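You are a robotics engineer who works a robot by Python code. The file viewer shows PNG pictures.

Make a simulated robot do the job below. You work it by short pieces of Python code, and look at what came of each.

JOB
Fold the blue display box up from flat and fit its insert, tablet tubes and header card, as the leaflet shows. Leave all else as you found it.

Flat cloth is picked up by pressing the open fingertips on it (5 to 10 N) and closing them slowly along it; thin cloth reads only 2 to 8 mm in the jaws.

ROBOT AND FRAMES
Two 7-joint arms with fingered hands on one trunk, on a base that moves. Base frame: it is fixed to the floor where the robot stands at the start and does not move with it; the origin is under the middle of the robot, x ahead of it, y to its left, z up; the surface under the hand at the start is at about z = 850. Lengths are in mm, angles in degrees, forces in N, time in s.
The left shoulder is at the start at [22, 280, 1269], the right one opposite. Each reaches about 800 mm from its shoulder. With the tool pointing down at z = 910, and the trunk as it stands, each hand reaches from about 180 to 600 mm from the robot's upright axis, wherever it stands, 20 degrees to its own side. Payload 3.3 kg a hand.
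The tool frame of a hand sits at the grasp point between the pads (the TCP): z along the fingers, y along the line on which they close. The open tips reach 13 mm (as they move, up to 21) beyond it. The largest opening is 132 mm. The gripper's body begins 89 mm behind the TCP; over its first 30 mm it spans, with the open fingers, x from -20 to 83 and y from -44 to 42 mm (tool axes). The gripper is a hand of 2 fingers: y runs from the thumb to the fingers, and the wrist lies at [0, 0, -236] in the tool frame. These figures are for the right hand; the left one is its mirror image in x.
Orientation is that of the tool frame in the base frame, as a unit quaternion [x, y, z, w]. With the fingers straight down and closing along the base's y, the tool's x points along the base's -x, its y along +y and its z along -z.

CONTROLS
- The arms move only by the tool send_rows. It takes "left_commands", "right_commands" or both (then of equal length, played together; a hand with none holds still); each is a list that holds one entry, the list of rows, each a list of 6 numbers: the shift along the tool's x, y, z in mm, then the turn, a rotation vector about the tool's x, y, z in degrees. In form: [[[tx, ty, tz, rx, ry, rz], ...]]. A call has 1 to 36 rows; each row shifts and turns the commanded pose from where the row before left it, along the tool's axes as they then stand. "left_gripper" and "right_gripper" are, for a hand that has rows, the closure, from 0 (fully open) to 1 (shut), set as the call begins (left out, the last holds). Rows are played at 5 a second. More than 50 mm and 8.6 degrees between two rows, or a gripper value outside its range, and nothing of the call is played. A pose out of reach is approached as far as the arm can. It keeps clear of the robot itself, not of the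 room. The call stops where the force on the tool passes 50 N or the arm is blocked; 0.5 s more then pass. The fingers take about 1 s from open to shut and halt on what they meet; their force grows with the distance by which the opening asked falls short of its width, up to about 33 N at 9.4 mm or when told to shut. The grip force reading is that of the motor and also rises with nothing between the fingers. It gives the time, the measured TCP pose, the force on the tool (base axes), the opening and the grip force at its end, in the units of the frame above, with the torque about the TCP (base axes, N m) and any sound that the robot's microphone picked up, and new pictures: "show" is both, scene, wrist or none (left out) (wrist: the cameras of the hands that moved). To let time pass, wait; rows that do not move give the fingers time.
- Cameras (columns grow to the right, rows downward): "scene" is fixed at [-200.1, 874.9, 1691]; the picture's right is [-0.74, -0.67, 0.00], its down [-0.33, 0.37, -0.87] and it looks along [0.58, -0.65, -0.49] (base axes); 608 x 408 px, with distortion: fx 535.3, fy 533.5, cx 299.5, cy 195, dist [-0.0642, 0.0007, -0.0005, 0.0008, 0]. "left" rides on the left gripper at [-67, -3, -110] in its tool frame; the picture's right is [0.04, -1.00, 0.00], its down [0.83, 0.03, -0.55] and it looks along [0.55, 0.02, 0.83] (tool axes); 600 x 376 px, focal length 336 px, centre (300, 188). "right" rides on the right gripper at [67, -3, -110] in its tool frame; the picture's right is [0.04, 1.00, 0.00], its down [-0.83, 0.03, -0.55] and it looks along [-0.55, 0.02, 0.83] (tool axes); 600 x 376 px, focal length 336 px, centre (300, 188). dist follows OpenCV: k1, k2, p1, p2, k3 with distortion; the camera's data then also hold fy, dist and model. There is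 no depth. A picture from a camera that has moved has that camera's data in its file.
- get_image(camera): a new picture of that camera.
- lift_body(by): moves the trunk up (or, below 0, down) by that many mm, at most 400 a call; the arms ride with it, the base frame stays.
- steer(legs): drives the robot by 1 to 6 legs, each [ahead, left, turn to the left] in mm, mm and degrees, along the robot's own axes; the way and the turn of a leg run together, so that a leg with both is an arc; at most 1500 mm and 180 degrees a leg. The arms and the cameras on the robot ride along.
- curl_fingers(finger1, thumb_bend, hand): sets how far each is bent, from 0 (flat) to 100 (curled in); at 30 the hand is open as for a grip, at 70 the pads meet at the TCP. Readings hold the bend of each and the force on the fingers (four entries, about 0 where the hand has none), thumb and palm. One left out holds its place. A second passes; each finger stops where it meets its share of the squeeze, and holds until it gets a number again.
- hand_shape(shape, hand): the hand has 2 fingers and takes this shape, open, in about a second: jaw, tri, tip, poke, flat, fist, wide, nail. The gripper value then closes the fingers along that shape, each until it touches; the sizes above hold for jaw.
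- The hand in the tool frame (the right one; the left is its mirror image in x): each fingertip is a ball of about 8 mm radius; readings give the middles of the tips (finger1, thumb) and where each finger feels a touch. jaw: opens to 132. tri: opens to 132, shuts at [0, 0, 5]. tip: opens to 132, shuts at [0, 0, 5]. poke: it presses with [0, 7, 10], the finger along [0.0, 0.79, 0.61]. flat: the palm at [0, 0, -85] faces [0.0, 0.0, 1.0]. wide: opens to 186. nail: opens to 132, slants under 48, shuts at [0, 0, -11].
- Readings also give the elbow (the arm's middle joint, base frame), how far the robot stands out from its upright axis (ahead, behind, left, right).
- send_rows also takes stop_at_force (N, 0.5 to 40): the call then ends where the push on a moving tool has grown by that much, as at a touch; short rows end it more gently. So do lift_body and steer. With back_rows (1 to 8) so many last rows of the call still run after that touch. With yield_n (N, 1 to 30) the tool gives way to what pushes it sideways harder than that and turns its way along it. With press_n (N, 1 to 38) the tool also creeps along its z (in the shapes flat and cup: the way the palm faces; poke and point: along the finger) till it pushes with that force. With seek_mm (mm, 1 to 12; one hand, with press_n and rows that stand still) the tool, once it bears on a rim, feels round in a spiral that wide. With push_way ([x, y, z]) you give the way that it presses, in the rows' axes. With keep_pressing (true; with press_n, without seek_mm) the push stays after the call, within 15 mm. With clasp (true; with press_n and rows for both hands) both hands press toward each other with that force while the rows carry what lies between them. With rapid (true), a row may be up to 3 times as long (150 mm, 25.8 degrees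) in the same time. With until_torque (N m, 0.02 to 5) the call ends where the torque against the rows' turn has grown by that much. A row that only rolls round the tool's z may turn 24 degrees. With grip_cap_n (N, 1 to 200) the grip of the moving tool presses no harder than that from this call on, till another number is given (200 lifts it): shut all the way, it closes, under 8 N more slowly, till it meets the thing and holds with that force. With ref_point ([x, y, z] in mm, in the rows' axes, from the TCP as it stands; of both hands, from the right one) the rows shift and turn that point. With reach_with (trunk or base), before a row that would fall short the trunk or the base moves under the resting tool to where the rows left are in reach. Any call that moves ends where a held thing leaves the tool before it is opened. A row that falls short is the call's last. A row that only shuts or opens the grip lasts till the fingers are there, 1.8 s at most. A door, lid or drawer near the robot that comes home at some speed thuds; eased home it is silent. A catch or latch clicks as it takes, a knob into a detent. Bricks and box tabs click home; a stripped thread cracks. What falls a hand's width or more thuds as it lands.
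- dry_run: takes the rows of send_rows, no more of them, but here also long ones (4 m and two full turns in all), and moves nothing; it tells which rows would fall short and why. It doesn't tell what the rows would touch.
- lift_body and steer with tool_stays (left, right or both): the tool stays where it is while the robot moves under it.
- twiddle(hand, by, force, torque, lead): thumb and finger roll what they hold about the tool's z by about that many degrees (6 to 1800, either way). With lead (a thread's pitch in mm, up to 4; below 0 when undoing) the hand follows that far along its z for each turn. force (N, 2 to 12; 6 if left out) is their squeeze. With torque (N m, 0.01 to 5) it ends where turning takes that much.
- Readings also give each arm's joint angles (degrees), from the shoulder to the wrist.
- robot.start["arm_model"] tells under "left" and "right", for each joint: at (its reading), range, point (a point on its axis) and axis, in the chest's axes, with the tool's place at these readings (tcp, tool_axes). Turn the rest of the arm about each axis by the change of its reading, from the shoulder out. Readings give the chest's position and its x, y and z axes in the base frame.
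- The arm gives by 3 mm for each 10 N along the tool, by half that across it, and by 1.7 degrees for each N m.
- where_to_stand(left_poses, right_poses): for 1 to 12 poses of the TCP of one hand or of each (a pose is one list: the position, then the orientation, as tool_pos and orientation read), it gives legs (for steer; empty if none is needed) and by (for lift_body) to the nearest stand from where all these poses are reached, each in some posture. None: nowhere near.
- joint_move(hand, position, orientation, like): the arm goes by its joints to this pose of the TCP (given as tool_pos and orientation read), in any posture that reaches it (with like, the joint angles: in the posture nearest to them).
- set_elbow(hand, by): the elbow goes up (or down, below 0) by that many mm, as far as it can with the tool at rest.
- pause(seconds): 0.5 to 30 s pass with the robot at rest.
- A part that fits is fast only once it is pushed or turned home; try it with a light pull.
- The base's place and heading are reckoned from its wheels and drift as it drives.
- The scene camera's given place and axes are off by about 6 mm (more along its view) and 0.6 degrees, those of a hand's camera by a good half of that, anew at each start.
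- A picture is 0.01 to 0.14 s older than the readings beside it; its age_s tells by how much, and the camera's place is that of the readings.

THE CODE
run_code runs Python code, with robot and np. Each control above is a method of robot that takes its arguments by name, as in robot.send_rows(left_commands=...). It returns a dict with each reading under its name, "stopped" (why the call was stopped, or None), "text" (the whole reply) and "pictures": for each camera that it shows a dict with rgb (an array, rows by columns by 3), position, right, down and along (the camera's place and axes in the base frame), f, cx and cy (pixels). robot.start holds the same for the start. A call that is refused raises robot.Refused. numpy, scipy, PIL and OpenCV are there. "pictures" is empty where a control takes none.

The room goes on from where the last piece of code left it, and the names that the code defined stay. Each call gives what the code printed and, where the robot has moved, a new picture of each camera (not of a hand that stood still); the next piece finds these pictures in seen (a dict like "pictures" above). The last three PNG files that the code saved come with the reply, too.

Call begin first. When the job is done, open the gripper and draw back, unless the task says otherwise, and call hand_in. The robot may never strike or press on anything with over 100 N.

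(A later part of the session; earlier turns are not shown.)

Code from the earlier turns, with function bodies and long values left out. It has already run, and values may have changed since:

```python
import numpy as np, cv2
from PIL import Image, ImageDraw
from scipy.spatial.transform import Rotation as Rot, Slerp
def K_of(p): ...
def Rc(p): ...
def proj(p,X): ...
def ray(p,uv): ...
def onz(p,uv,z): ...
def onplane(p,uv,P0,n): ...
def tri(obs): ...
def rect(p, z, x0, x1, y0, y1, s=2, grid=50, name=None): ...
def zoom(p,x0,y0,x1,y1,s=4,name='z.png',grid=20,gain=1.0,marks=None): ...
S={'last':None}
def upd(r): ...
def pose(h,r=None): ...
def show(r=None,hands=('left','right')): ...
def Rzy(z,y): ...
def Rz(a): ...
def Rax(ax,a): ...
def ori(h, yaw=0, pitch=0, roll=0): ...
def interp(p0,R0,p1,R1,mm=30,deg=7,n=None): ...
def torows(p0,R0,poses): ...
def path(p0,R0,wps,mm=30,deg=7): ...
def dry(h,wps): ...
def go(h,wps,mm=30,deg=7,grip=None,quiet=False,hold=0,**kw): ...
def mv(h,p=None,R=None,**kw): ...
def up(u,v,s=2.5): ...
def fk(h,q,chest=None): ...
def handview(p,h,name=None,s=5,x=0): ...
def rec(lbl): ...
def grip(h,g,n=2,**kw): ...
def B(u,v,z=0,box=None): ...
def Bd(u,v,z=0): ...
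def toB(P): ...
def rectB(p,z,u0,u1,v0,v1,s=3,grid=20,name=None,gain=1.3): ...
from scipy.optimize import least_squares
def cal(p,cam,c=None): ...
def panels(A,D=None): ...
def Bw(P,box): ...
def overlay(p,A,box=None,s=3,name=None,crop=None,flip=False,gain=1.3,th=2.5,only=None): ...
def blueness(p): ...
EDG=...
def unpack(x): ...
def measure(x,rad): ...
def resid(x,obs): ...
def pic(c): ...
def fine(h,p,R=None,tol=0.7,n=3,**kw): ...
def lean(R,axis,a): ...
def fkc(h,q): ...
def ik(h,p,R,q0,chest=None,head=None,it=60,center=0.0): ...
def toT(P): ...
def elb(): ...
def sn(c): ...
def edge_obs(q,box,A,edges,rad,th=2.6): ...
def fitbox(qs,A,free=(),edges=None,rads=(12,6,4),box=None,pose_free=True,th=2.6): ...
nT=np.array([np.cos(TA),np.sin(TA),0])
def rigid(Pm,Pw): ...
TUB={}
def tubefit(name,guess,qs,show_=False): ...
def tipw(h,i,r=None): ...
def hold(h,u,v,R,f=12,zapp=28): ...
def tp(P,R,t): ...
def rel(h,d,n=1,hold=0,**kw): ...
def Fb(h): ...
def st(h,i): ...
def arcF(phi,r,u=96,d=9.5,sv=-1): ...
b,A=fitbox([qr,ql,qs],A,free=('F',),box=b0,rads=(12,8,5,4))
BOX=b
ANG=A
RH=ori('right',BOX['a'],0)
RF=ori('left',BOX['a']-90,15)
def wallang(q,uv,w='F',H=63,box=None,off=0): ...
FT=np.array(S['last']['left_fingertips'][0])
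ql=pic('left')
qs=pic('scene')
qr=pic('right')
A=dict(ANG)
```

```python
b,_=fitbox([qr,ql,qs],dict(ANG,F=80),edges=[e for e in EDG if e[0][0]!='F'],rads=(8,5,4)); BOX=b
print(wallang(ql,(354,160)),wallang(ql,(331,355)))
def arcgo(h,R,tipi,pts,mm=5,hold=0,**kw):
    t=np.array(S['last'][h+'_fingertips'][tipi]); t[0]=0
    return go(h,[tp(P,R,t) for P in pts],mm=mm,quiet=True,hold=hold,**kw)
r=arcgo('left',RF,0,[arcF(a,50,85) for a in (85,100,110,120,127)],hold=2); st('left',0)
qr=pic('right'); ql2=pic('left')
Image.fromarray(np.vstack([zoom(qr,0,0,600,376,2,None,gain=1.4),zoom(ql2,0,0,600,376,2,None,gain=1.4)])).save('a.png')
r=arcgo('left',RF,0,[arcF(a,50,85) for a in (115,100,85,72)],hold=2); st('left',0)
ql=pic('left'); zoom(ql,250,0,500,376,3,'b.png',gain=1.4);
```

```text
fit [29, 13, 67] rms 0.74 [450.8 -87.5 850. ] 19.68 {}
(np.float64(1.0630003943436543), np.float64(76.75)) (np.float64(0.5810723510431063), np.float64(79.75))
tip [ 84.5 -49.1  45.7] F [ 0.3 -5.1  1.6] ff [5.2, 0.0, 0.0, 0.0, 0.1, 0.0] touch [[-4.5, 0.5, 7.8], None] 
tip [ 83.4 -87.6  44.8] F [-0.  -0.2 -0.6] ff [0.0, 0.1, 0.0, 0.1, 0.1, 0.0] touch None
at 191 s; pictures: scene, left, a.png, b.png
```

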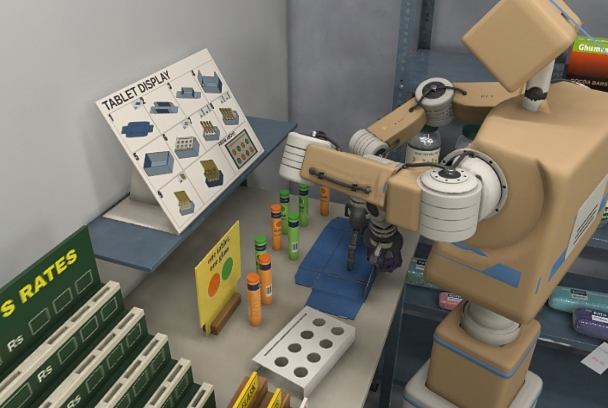

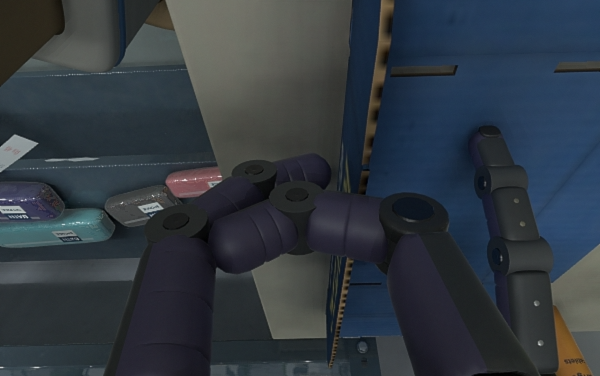

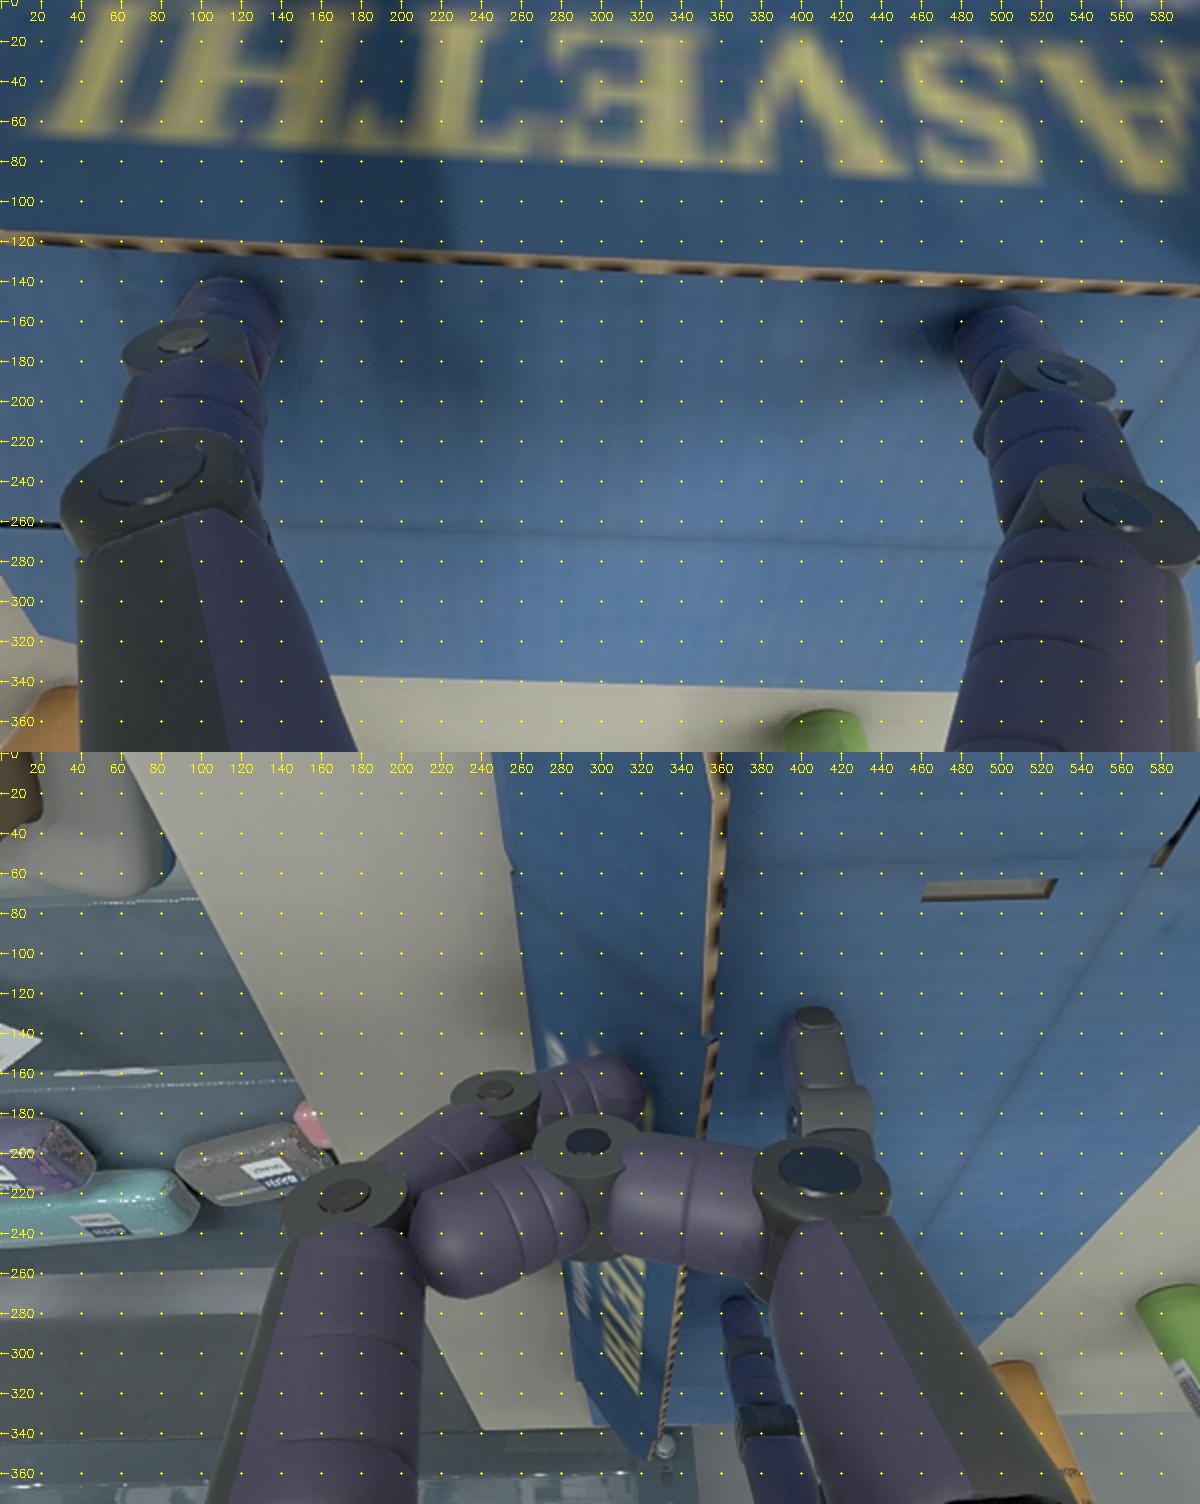

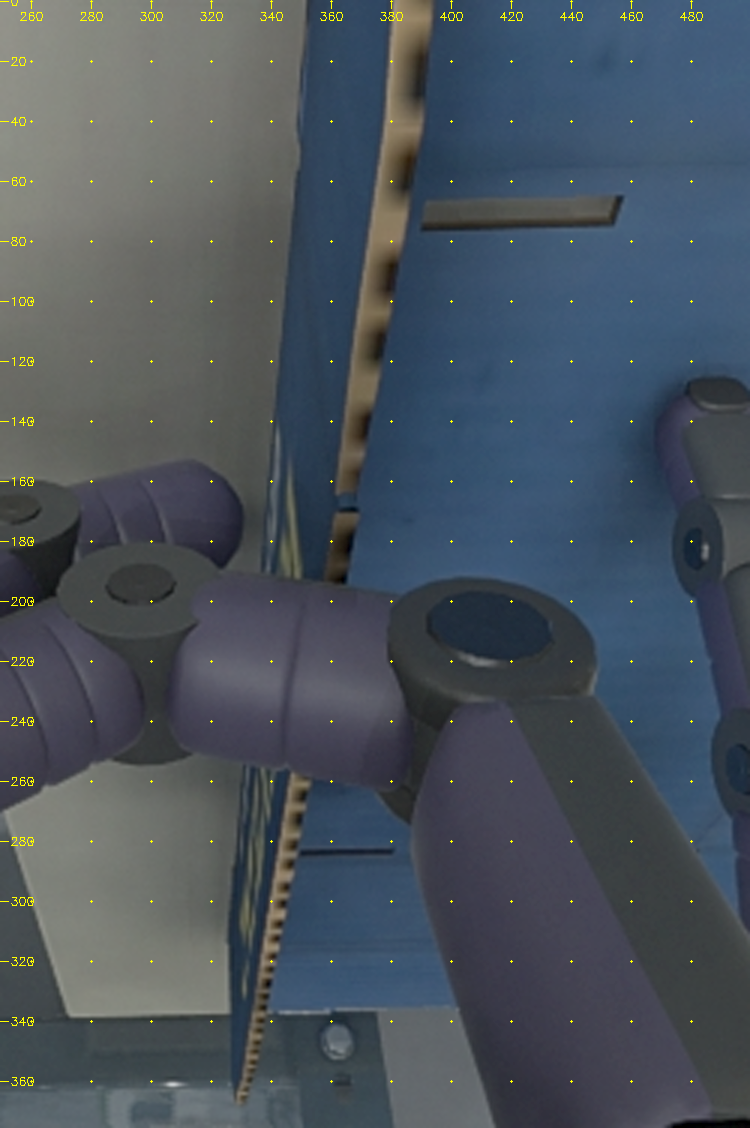

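```python
r=go('left',[(B(95,-100,90),RF),(B(190,-20,140),ori('left',BOX['a']-90,10))],mm=20)
upd(robot.hand_shape(shape='jaw',hand='left'))
RP=ori('right',BOX['a']+90,0)
r=go('right',[(B(-12,5,130),RH),(B(-60,-30,140),RP)]); elb()
qr=pic('right'); ql=pic('left'); qs=pic('scene')
A=dict(ANG,F=87)
b,_=fitbox([qr,ql,qs],A,edges=[e for e in EDG if e[0][0]!='F'],rads=(8,5,4)); BOX=b
Image.fromarray(np.vstack([overlay(qr,A,s=2),overlay(ql,A,s=2)])).save('a.png')
```

```text
t 193.7 stopped: None {}
  left [369.8  84.8 990.3] y [-0.94, -0.33, 0.0] z [0.06, -0.17, -0.98] F [0.3, 0.7, -0.5] w 29.4 g 0.1 J [106, 25, -110, 126, -62, -2, 29]
   err [1.8 0.2 0.3] 0.3
t 198.6 stopped: None {}
  right [ 442.2 -155.1  983.5] y [-0.94, -0.34, 0.01] z [-0.01, -0.0, -1.0] F [-0.1, 0.2, -0.3] w 131.0 g 0.1 J [112, 2, -125, 95, -54, 19, -17]
   err [-0.6 -1.  -6.5] 0.6
  elbows T: L [ 446.1  174.2 1359.6] R [ 216.5 -430.5 1389.3] base [64.5, -54.4, -0.3] chest [68.1, -54.6, 1294.7]
fit [42, 66, 53] rms 0.76 [447.6 -87.  850. ] 19.72 {}
at 199 s; pictures: scene, right, left, a.png
```

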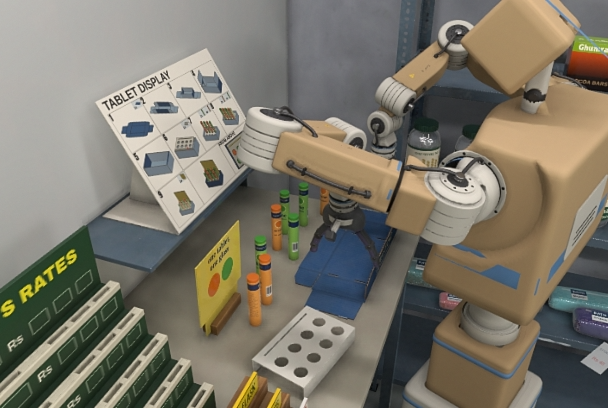

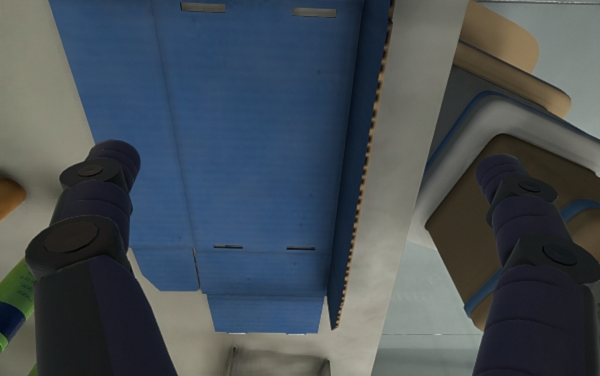

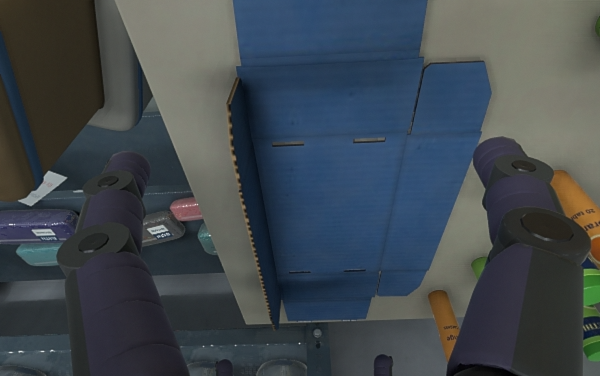

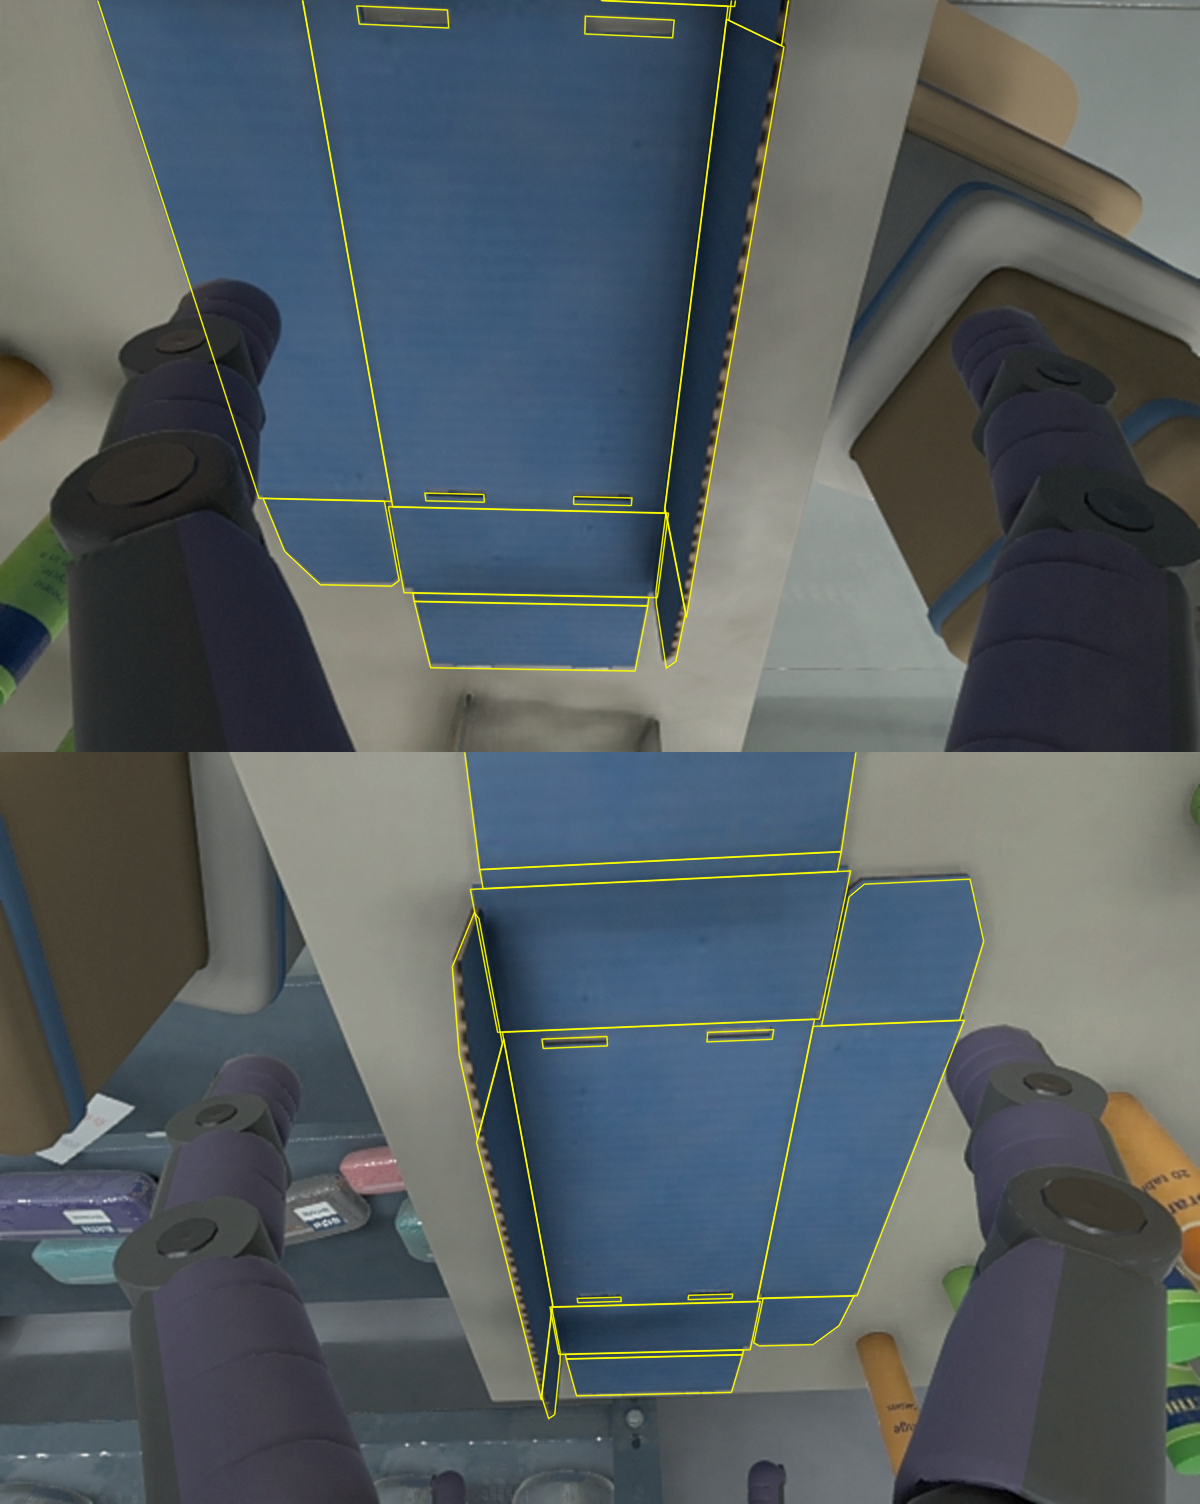

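```python
ANG=dict(ANG,F=88.5)
RP=ori('right',BOX['a']+90,0)
G=B(0,-67.8,48)
newc=BOX['c']-38*nT; b2={'c':newc,'a':21.0}
def carry(p,R,b1,b2,dz=0):
    Q=Rz(b2['a']-b1['a']); return (b2['c']+Q.apply(p-b1['c'])+[0,0,dz],Q*R)
p2,R2=carry(G,RP,BOX,b2)
hinge=B(0,-68,0,b2); ax=B(1,0,0,b2)-b2['c']
Q=Rax(ax,-12); print(Q.apply(nT))
p3,R3=hinge+Q.apply(p2-hinge)+[0,0,1],Q*R2
dry('right',[(B(0,-67.8,100),RP),(G,RP),(p2,R2),(p3,R3)])
q_,e,m,P=ik('right',p3,R3,S['last']['right_joint angles'],center=.3); print(q_,toT(P[3]))
```

```text
[0.9 0.4 0.2]
every row is in reach
right fingertips at the last pose, as now bent (base frame): [[274.0, -154.0, 879.0], [409.0, -102.0, 910.0]]
[  93.2   -2.3 -119.7  117.8  -63.2  -22.8    6. ] [ 237.1 -416.6 1295.4]
at 199 s; pictures: scene
```

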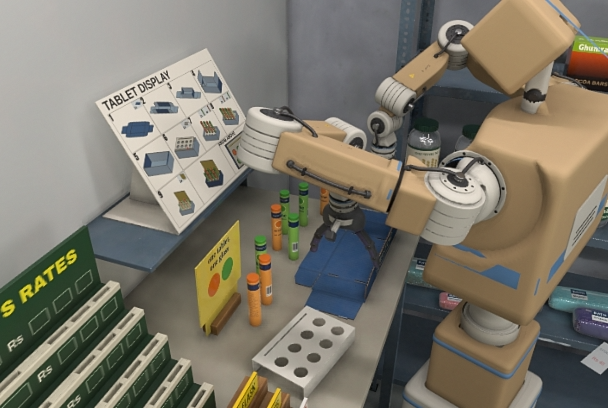

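```python
r=go('right',[(B(0,-67.8,105),RP),(G,RP)],grip=0.75,mm=20)
print(fine('right',G,RP))
r=grip('right',1,n=3,grip_cap_n=22); show(r,('right',)); print(r['right_fingertips'],r.get('right_touch'))
r=go('right',[(p2+[0,0,1],R2)],mm=6,deg=2)
r=go('right',[(p3,R3)],mm=4,deg=2); elb()
ql=pic('left')
```

```text
t 200.4 stopped: None {}
  right [ 384.4 -108.   900.6] y [-0.94, -0.34, 0.01] z [-0.01, -0.0, -1.0] F [0.4, -0.8, -0.5] w 34.8 g 0.0 J [100, -8, -126, 95, -53, 6, -8]
   err [0.7 1.9 2.6] 0.4
[ 0.6 -0.2 -0.7]
t 204.2 stopped: None {}
  right [ 384.6 -109.9  896.9] y [-0.94, -0.34, -0.0] z [-0.0, 0.01, -1.0] F [0.7, -0.7, 0.4] w 0.1 g 22.3 J [99, -7, -126, 95, -52, 5, -8]
[[-0.6, 9.3, 5.3], [0.1, -4.2, 4.4]] [[0.1, 3.7, 4.0], [-0.3, 1.4, 4.9]]
t 206.3 stopped: None {}
  right [ 349.2 -126.8  899.6] y [-0.93, -0.36, -0.0] z [0.0, -0.0, -1.0] F [-0.3, 0.5, -0.2] w 0.1 g 21.7 J [100, -5, -125, 106, -54, -1, -3]
   err [ 0.3 -1.5  0.6] 0.2
t 207.8 stopped: None {}
  right [ 339.1 -127.3  898.2] y [-0.91, -0.35, -0.2] z [0.19, 0.08, -0.98] F [0.2, 0.1, -1.2] w 0.1 g 22.3 J [99, -6, -126, 119, -55, -21, 8]
   err [-0.5  1.6  0.2] 0.4
  elbows T: L [ 446.1  174.2 1359.6] R [ 238.7 -399.  1320.4] base [64.5, -54.4, -0.3] chest [65.6, -53.6, 1294.7]
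at 208 s; pictures: scene, right
```

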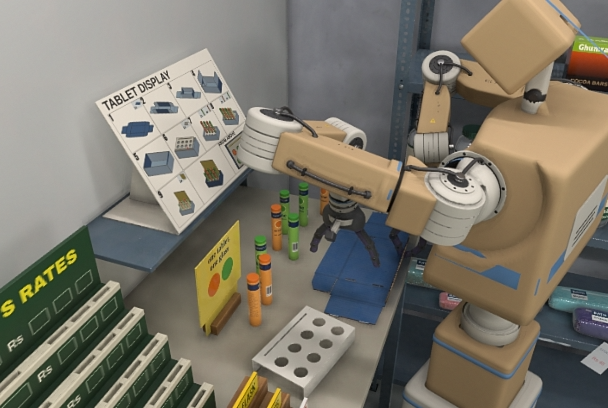

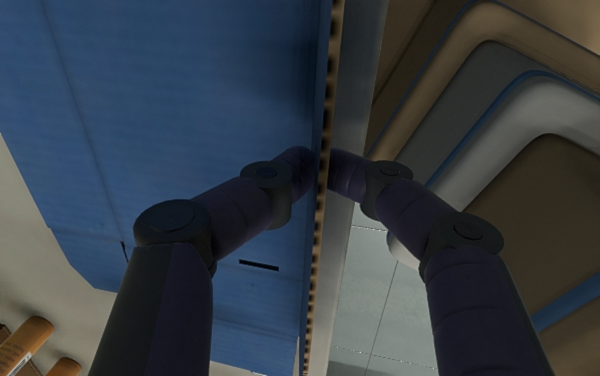

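```python
def Bw(P,box):
    a=np.radians(box['a']); P=np.asarray(P,float)
    if box.get('t') is not None:
        P=Rot.from_euler('xy',box['t'],degrees=True).apply(P.reshape(-1,3)).reshape(P.shape)
    return np.stack([-np.sin(a)*P[...,0]+np.cos(a)*P[...,1],np.cos(a)*P[...,0]+np.sin(a)*P[...,1],P[...,2]],-1)+box['c']
def fit6(qs,A,box,free=(),edges=None,rads=(12,8,5,4),th=2.6):
    edges=edges or EDG; x=np.array(list(box['c'])+[box['a']]+list(box.get('t',(0,0)))+[A[k] for k in free],float); x0=x.copy()
    def un(x):
        A2=dict(A); A2.update({k:float(v) for k,v in zip(free,x[6:])}); return {'c':x[:3].copy(),'a':float(x[3]),'t':x[4:6].copy()},A2
    def res(x,O):
        b,A2=un(x); PN={k:Bw(v+[0,0,th],b) for k,v in panels(A2).items()}; rr=[]
        for q,o in zip(qs,O):
            if not o: continue
            X=np.array([PN[k][i]+(PN[k][j]-PN[k][i])*t for k,i,j,t,_,_ in o])
            rr+=list(np.sum((proj(q,X)-np.array([a[4] for a in o]))*np.array([a[5] for a in o]),1))
        return np.r_[rr,(x-x0)/np.array([20,20,20,10,10,10]+[30]*len(free))]
    for rad in rads:
        b,A2=un(x); O=[edge_obs(q,b,A2,edges,rad,th) for q in qs]
        x=least_squares(res,x,args=(O,),loss='soft_l1',f_scale=.7).x
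    n=sum(map(len,O)); rr=res(x,O)[:n]; b,A2=un(x)
    print('fit6',[len(o) for o in O],'rms',round(float(np.sqrt(np.mean(rr**2))),2),b,{k:round(A2[k],1) for k in free}); return b,A2
BOX=b2
qr=pic('right'); qs=pic('scene')
NF=[e for e in EDG if e[0][0]!='F']
bt,_=fit6([ql,qr,qs],ANG,{'c':b2['c']+[0,0,13],'a':21.,'t':(10,0)},edges=NF)
print(toB(Bw(panels(ANG)['K'],bt)),toB(Bw(panels(ANG)['F'],bt)))
Image.fromarray(np.vstack([overlay(qr,ANG,bt,s=2),overlay(ql,ANG,bt,s=2)])).save('a.png')
```

```text
fit6 [69, 25, 66] rms 0.45 {'c': array([ 405.4, -100. ,  850.4]), 'a': 21.11561214274992, 't': array([-0.3,  0. ])} {}
[[ 108.9   59.7   -0.1]
 [ 109.   122.7   -0.4]
 [-101.7  123.1   -0.3]
 [-101.9   60.2    0.1]] [[ 108.7  -72.1    0.7]
 [ 108.7  -73.4   63.6]
 [-102.1  -73.    63.8]
 [-102.1  -71.7    0.8]]
at 208 s; pictures: a.png
```

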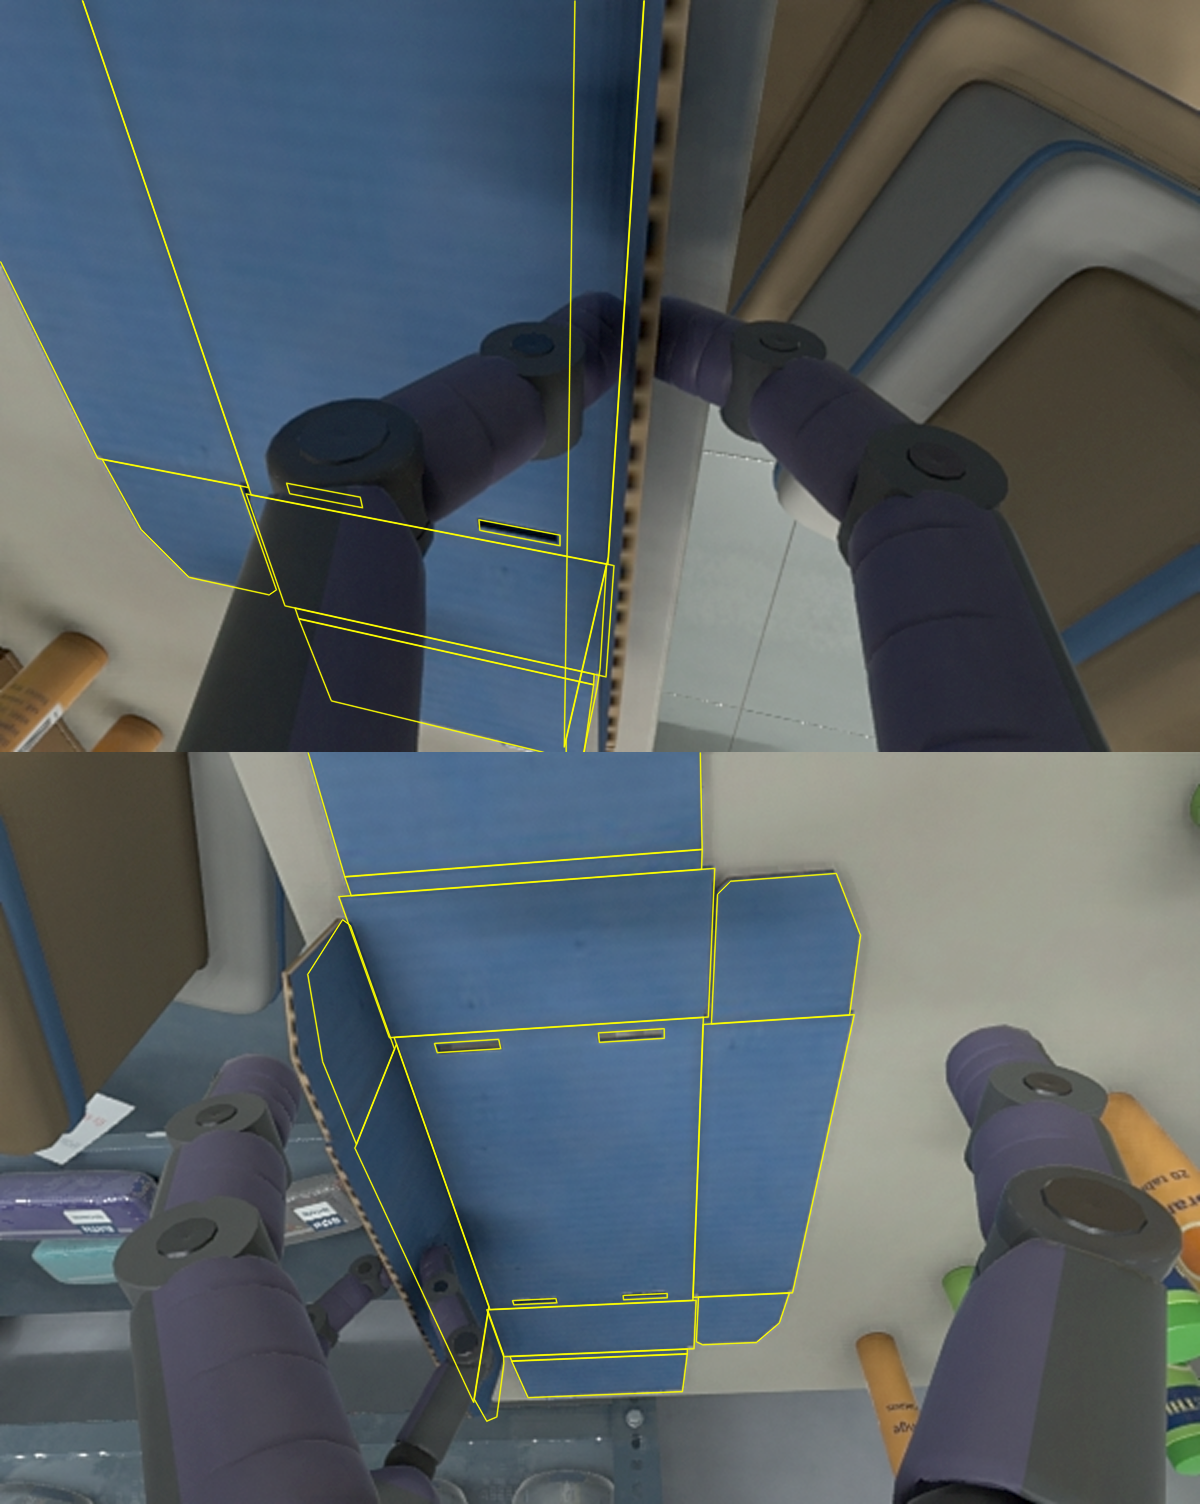

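```python
BOX={'c':np.array([bt['c'][0],bt['c'][1],850.]),'a':bt['a']}
p,R=pose('right'); hinge=B(0,-68,0); Q=Rax(Bd(1,0,0),-4)
r=go('right',[(hinge+Q.apply(p-hinge)+[0,0,28],Q*R)],mm=4,deg=1,hold=2); elb()
ql=pic('left');qr=pic('right'); qs=pic('scene')
bt,_=fit6([ql,qr,qs],ANG,{'c':BOX['c']+[-3,0,30],'a':21.,'t':(2,0)},edges=NF,rads=(16,12,8,5,4))
print(toB(Bw(panels(ANG)['K'],bt)),toB(Bw(panels(ANG)['F'],bt)))
Image.fromarray(np.vstack([overlay(qr,ANG,bt,s=2),overlay(ql,ANG,bt,s=2)])).save('a.png')
```

```text
t 209.6 stopped: None {}
  right [ 336.  -131.   925.1] y [-0.9, -0.35, -0.27] z [0.25, 0.1, -0.96] F [0.5, -1.2, -1.3] w 0.1 g 22.6 J [103, -7, -124, 126, -58, -24, 16]
   err [ 0.  -2.5 -0.7] 0.4
  elbows T: L [ 446.1  174.2 1359.6] R [ 235.8 -393.2 1344.1] base [64.5, -54.4, -0.3] chest [65.7, -53.7, 1294.7]
fit6 [55, 27, 52] rms 0.63 {'c': array([ 404.3, -101.6,  880.4]), 'a': 21.040874110540248, 't': array([1.2, 0.1])} {}
[[ 104.2   64.4   31.5]
 [ 104.1  127.3   32.8]
 [-106.7  127.1   33.3]
 [-106.6   64.1   32. ]] [[ 104.3  -67.5   28.8]
 [ 104.5  -70.4   91.7]
 [-106.3  -70.7   92.2]
 [-106.5  -67.7   29.3]]
at 210 s; pictures: scene, right, a.png
```

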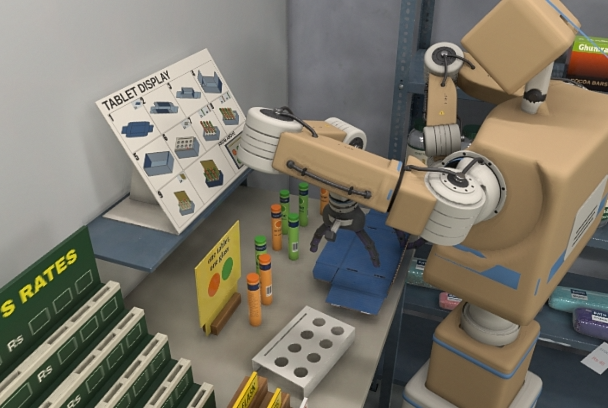

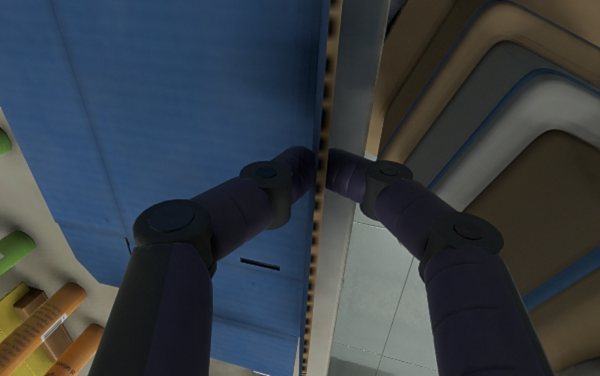

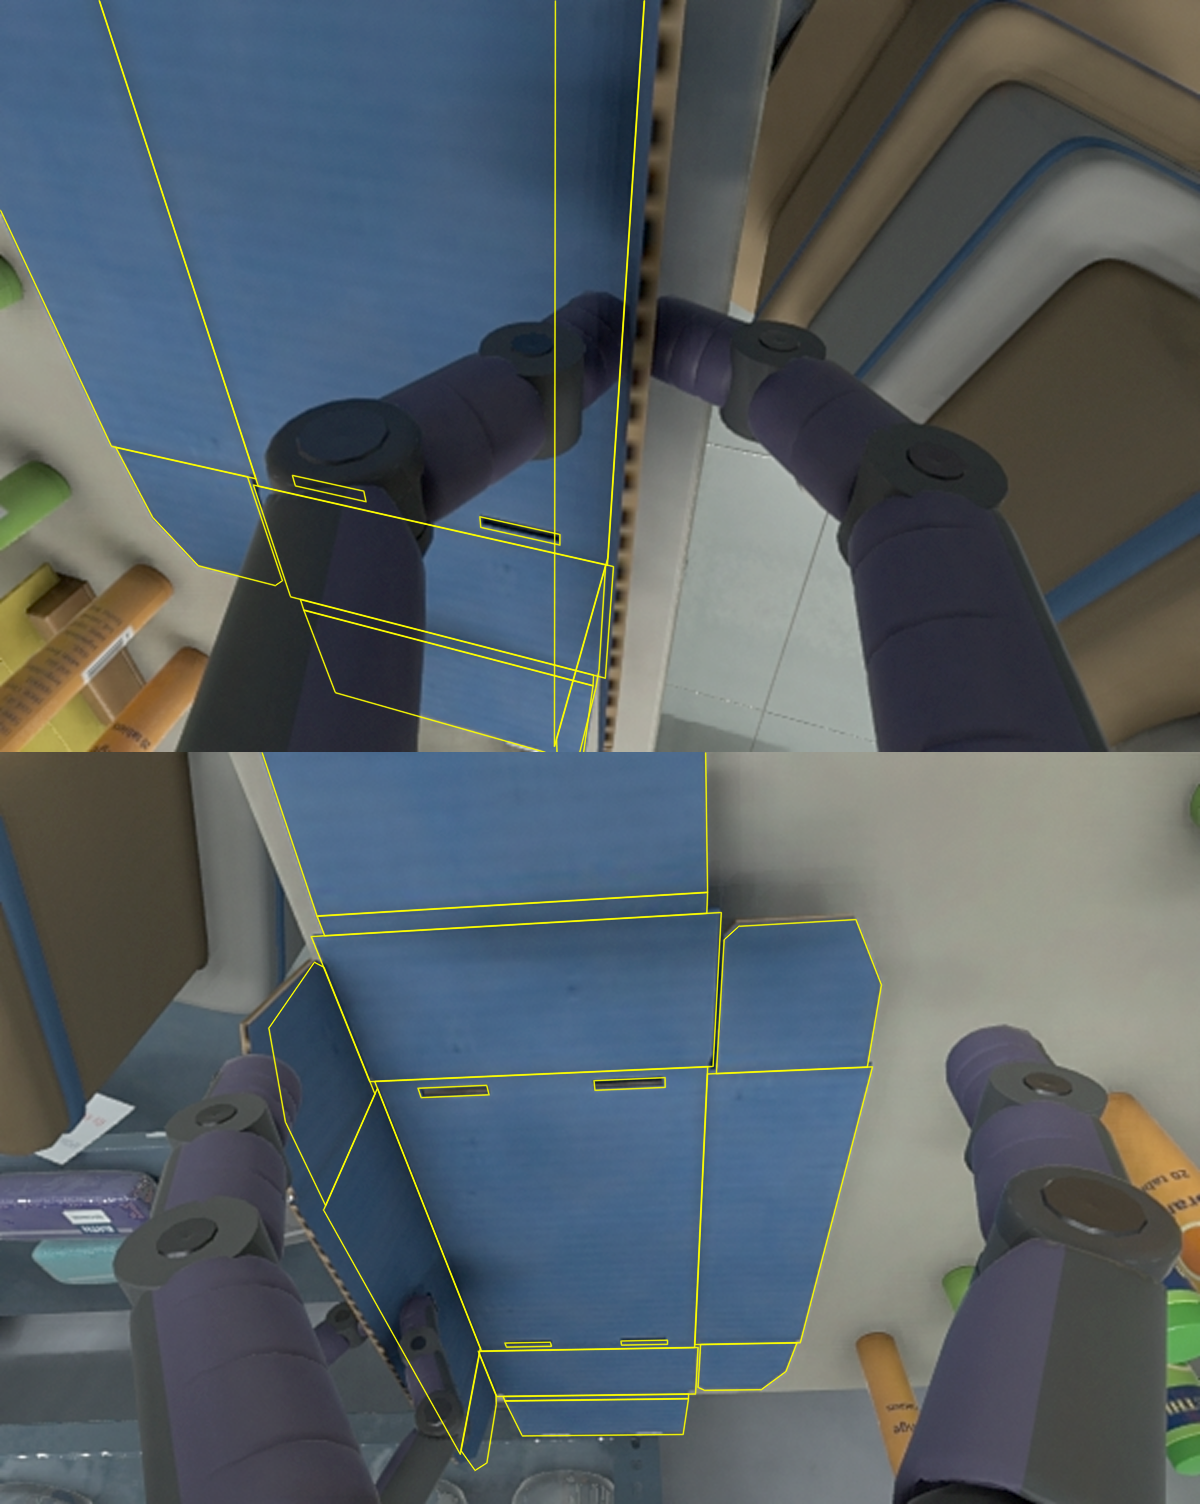

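```python
r=upd(robot.curl_fingers(finger1=100,hand='left')); r=upd(robot.curl_fingers(finger1=100,hand='left'))
for k in range(3):
    r=upd(robot.curl_fingers(thumb_bend=70,hand='left')); print(r['left_fingertips'],r['left_bend'],r['left_finger forces'])
r=upd(robot.pause(seconds=2)); print(r['left_fingertips'],r['left_bend'])
for k,X in TUB.items(): print(k,toB(X))
```

```text
[[-0.1, -20.1, -41.9], [-0.5, -17.9, 8.8]] [99.0, 33.0] [0.0, 0.0, 0.1, 0.0, 0.0, 0.1]
[[-0.1, -20.1, -41.9], [-0.3, -4.1, -1.4]] [99.0, 73.0] [0.1, 0.0, 0.0, 0.1, 0.1, 0.0]
[[0.2, -21.2, -43.6], [0.2, -1.1, -3.8]] [99.0, 72.0] [0.0, 0.1, 0.1, 0.0, 0.0, 0.0]
[[0.2, -21.2, -43.6], [0.4, -2.3, -3.1]] [99.0, 73.0]
o1 [-183.7  208.2    2. ]
g1 [-107.   238.3    2. ]
g2 [-46.7 271.7   2. ]
o2 [ 36.9 263.4   2. ]
g3 [ 60.6 205.1   2. ]
g4 [183.8 240.8   2. ]
o3 [252.6 202.4   2. ]
at 217 s; pictures: scene, left
```

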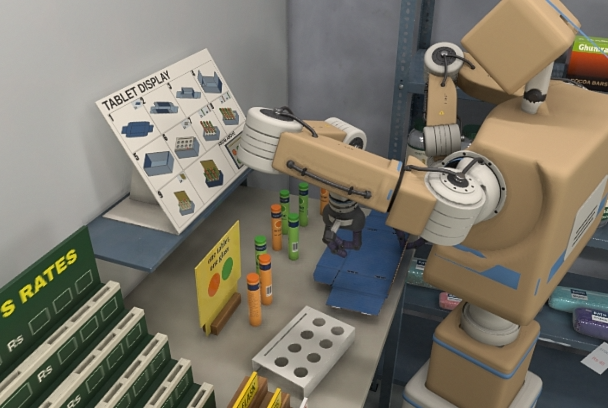

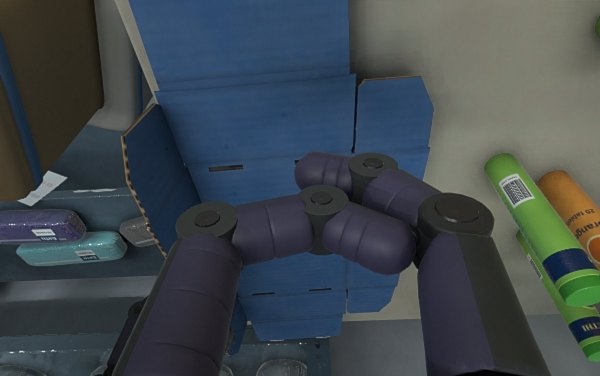

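```python
for k in range(2):
    r=upd(robot.curl_fingers(thumb_bend=63,hand='left'))
r=upd(robot.pause(seconds=1.5)); print(r['left_fingertips'],r['left_bend'])
TH=np.array(r['left_fingertips'][1]); TH[0]=0
RK=ori('left',BOX['a']-90,12)
r=go('left',[tp(B(125,100,110),RK,TH),tp(B(95,140,60),RK,TH)],mm=15)
r=go('left',[tp(B(90,141,15),RK,TH)],mm=8,stop_at_force=3); st('left',1)
print(fine('left',*tp(B(90,141,14),RK,TH)))
r=go('left',[tp(B(90,118,14),RK,TH)],mm=4,stop_at_force=3); st('left',1)
```

```text
[[-0.2, -21.2, -43.8], [-0.4, -12.0, -2.8]] [100.0, 65.0]
t 223.8 stopped: None {}
  left [490.3  35.  907.6] y [-0.93, -0.36, 0.0] z [0.07, -0.19, -0.98] F [-0.5, -0.3, 0.7] w 27.6 g 0.0 J [92, 11, -115, 83, -54, 4, 4]
   err [-0.5  0.8  0.3] 0.3
t 226.7 stopped: None {}
  left [494.   28.5 863.9] y [-0.93, -0.36, 0.0] z [0.07, -0.19, -0.98] F [0.2, 0.3, 0.5] w 27.6 g 0.2 J [86, 8, -118, 75, -50, 2, 1]
   err [ 0.4 -1.4  1.6] 0.3
tip [ 88.9 140.9  16.5] F [0.2 0.3 0.5] ff [0.0, 0.0, 0.1, 0.0, 0.1, 0.1] touch None 
[ 0.9  0.6 -0.3]
t 230.3 stopped: None {}
  left [472.1  22.5 862.8] y [-0.94, -0.35, 0.01] z [0.06, -0.19, -0.98] F [-0.3, 0.1, 0.8] w 27.6 g 0.1 J [85, 8, -116, 81, -50, -1, 4]
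   err [-0.   0.9  1.5] 0.7
tip [ 91.1 118.3  15.4] F [ 0.2 -0.2  0.8] ff [0.1, 0.0, 0.1, 0.1, 0.2, 0.0] touch None
at 230 s; pictures: scene, left
```

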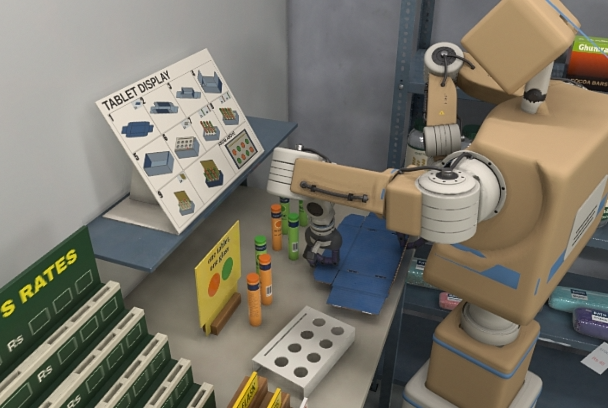

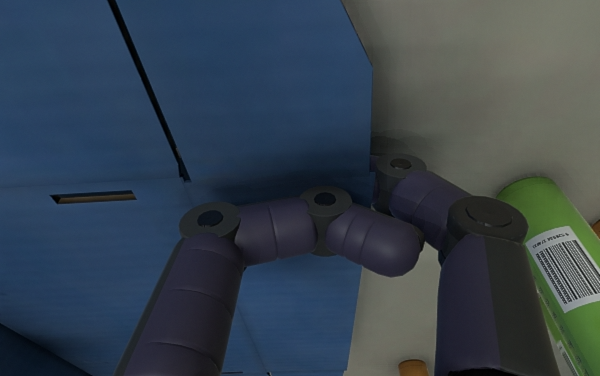

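```python
r=go('left',[tp(B(90,113,14),RK,TH)],mm=3,quiet=True); st('left',1)
RP=ori('right',BOX['a']+90,0); hinge=B(0,-68,0); Q=Rax(Bd(1,0,0),-10)
r=go('right',[(hinge+Q.apply(B(-3,-67.8,47)-hinge)+[0,0,0.5],Q*RP)],mm=4,deg=1,hold=1)
r=grip('right',0.72,n=4)
p,R=pose('right')
RH=ori('right',BOX['a'],0)
r=go('right',[(p+R.apply([0,0,-45]),R),(B(-15,-25,120),RP),(B(-12,0,110),RH)],mm=20); elb()
r=grip('right',0,n=4)
ql=pic('left');qr=pic('right'); qs=pic('scene')
bt,_=fit6([ql,qr,qs],ANG,{'c':BOX['c']+[0,0,9],'a':21.,'t':(7,0)},edges=NF,rads=(16,12,8,5,4))
Image.fromarray(np.vstack([overlay(qr,ANG,bt,s=2),overlay(ql,ANG,bt,s=2)])).save('a.png')
```

```text
tip [ 89.8 112.6  15.8] F [-0.1  0.4 -0.4] ff [0.9, 0.0, 0.1, 0.0, 1.3, 0.0] touch [[-1.7, -4.5, -21.6], [1.7, -24.8, -18.9]] 
t 233.1 stopped: None {}
  right [ 335.8 -130.   898.1] y [-0.92, -0.35, -0.18] z [0.17, 0.06, -0.98] F [0.1, 0.9, -0.1] w 0.1 g 22.2 J [99, -6, -125, 119, -56, -19, 8]
   err [0.1 0.1 1.3] 0.4
t 239.3 stopped: None {}
  right [ 410.4 -109.8  960.1] y [-0.36, 0.93, 0.0] z [-0.0, -0.0, -1.0] F [-0.1, -0.2, 0.1] w 37.6 g 0.1 J [100, -2, -108, 92, -71, 9, 73]
   err [0.6 1.4 0.1] 0.3
  elbows T: L [ 434.    88.3 1254.3] R [ 232.7 -414.8 1328.6] base [64.5, -54.4, -0.3] chest [66.9, -54.8, 1286.2]
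fit6 [26, 36, 49] rms 0.35 {'c': array([ 405.8, -101. ,  861.7]), 'a': 22.09218765449339, 't': array([9.9, 0.2])} {}
at 241 s; pictures: scene, right, left, a.png
```

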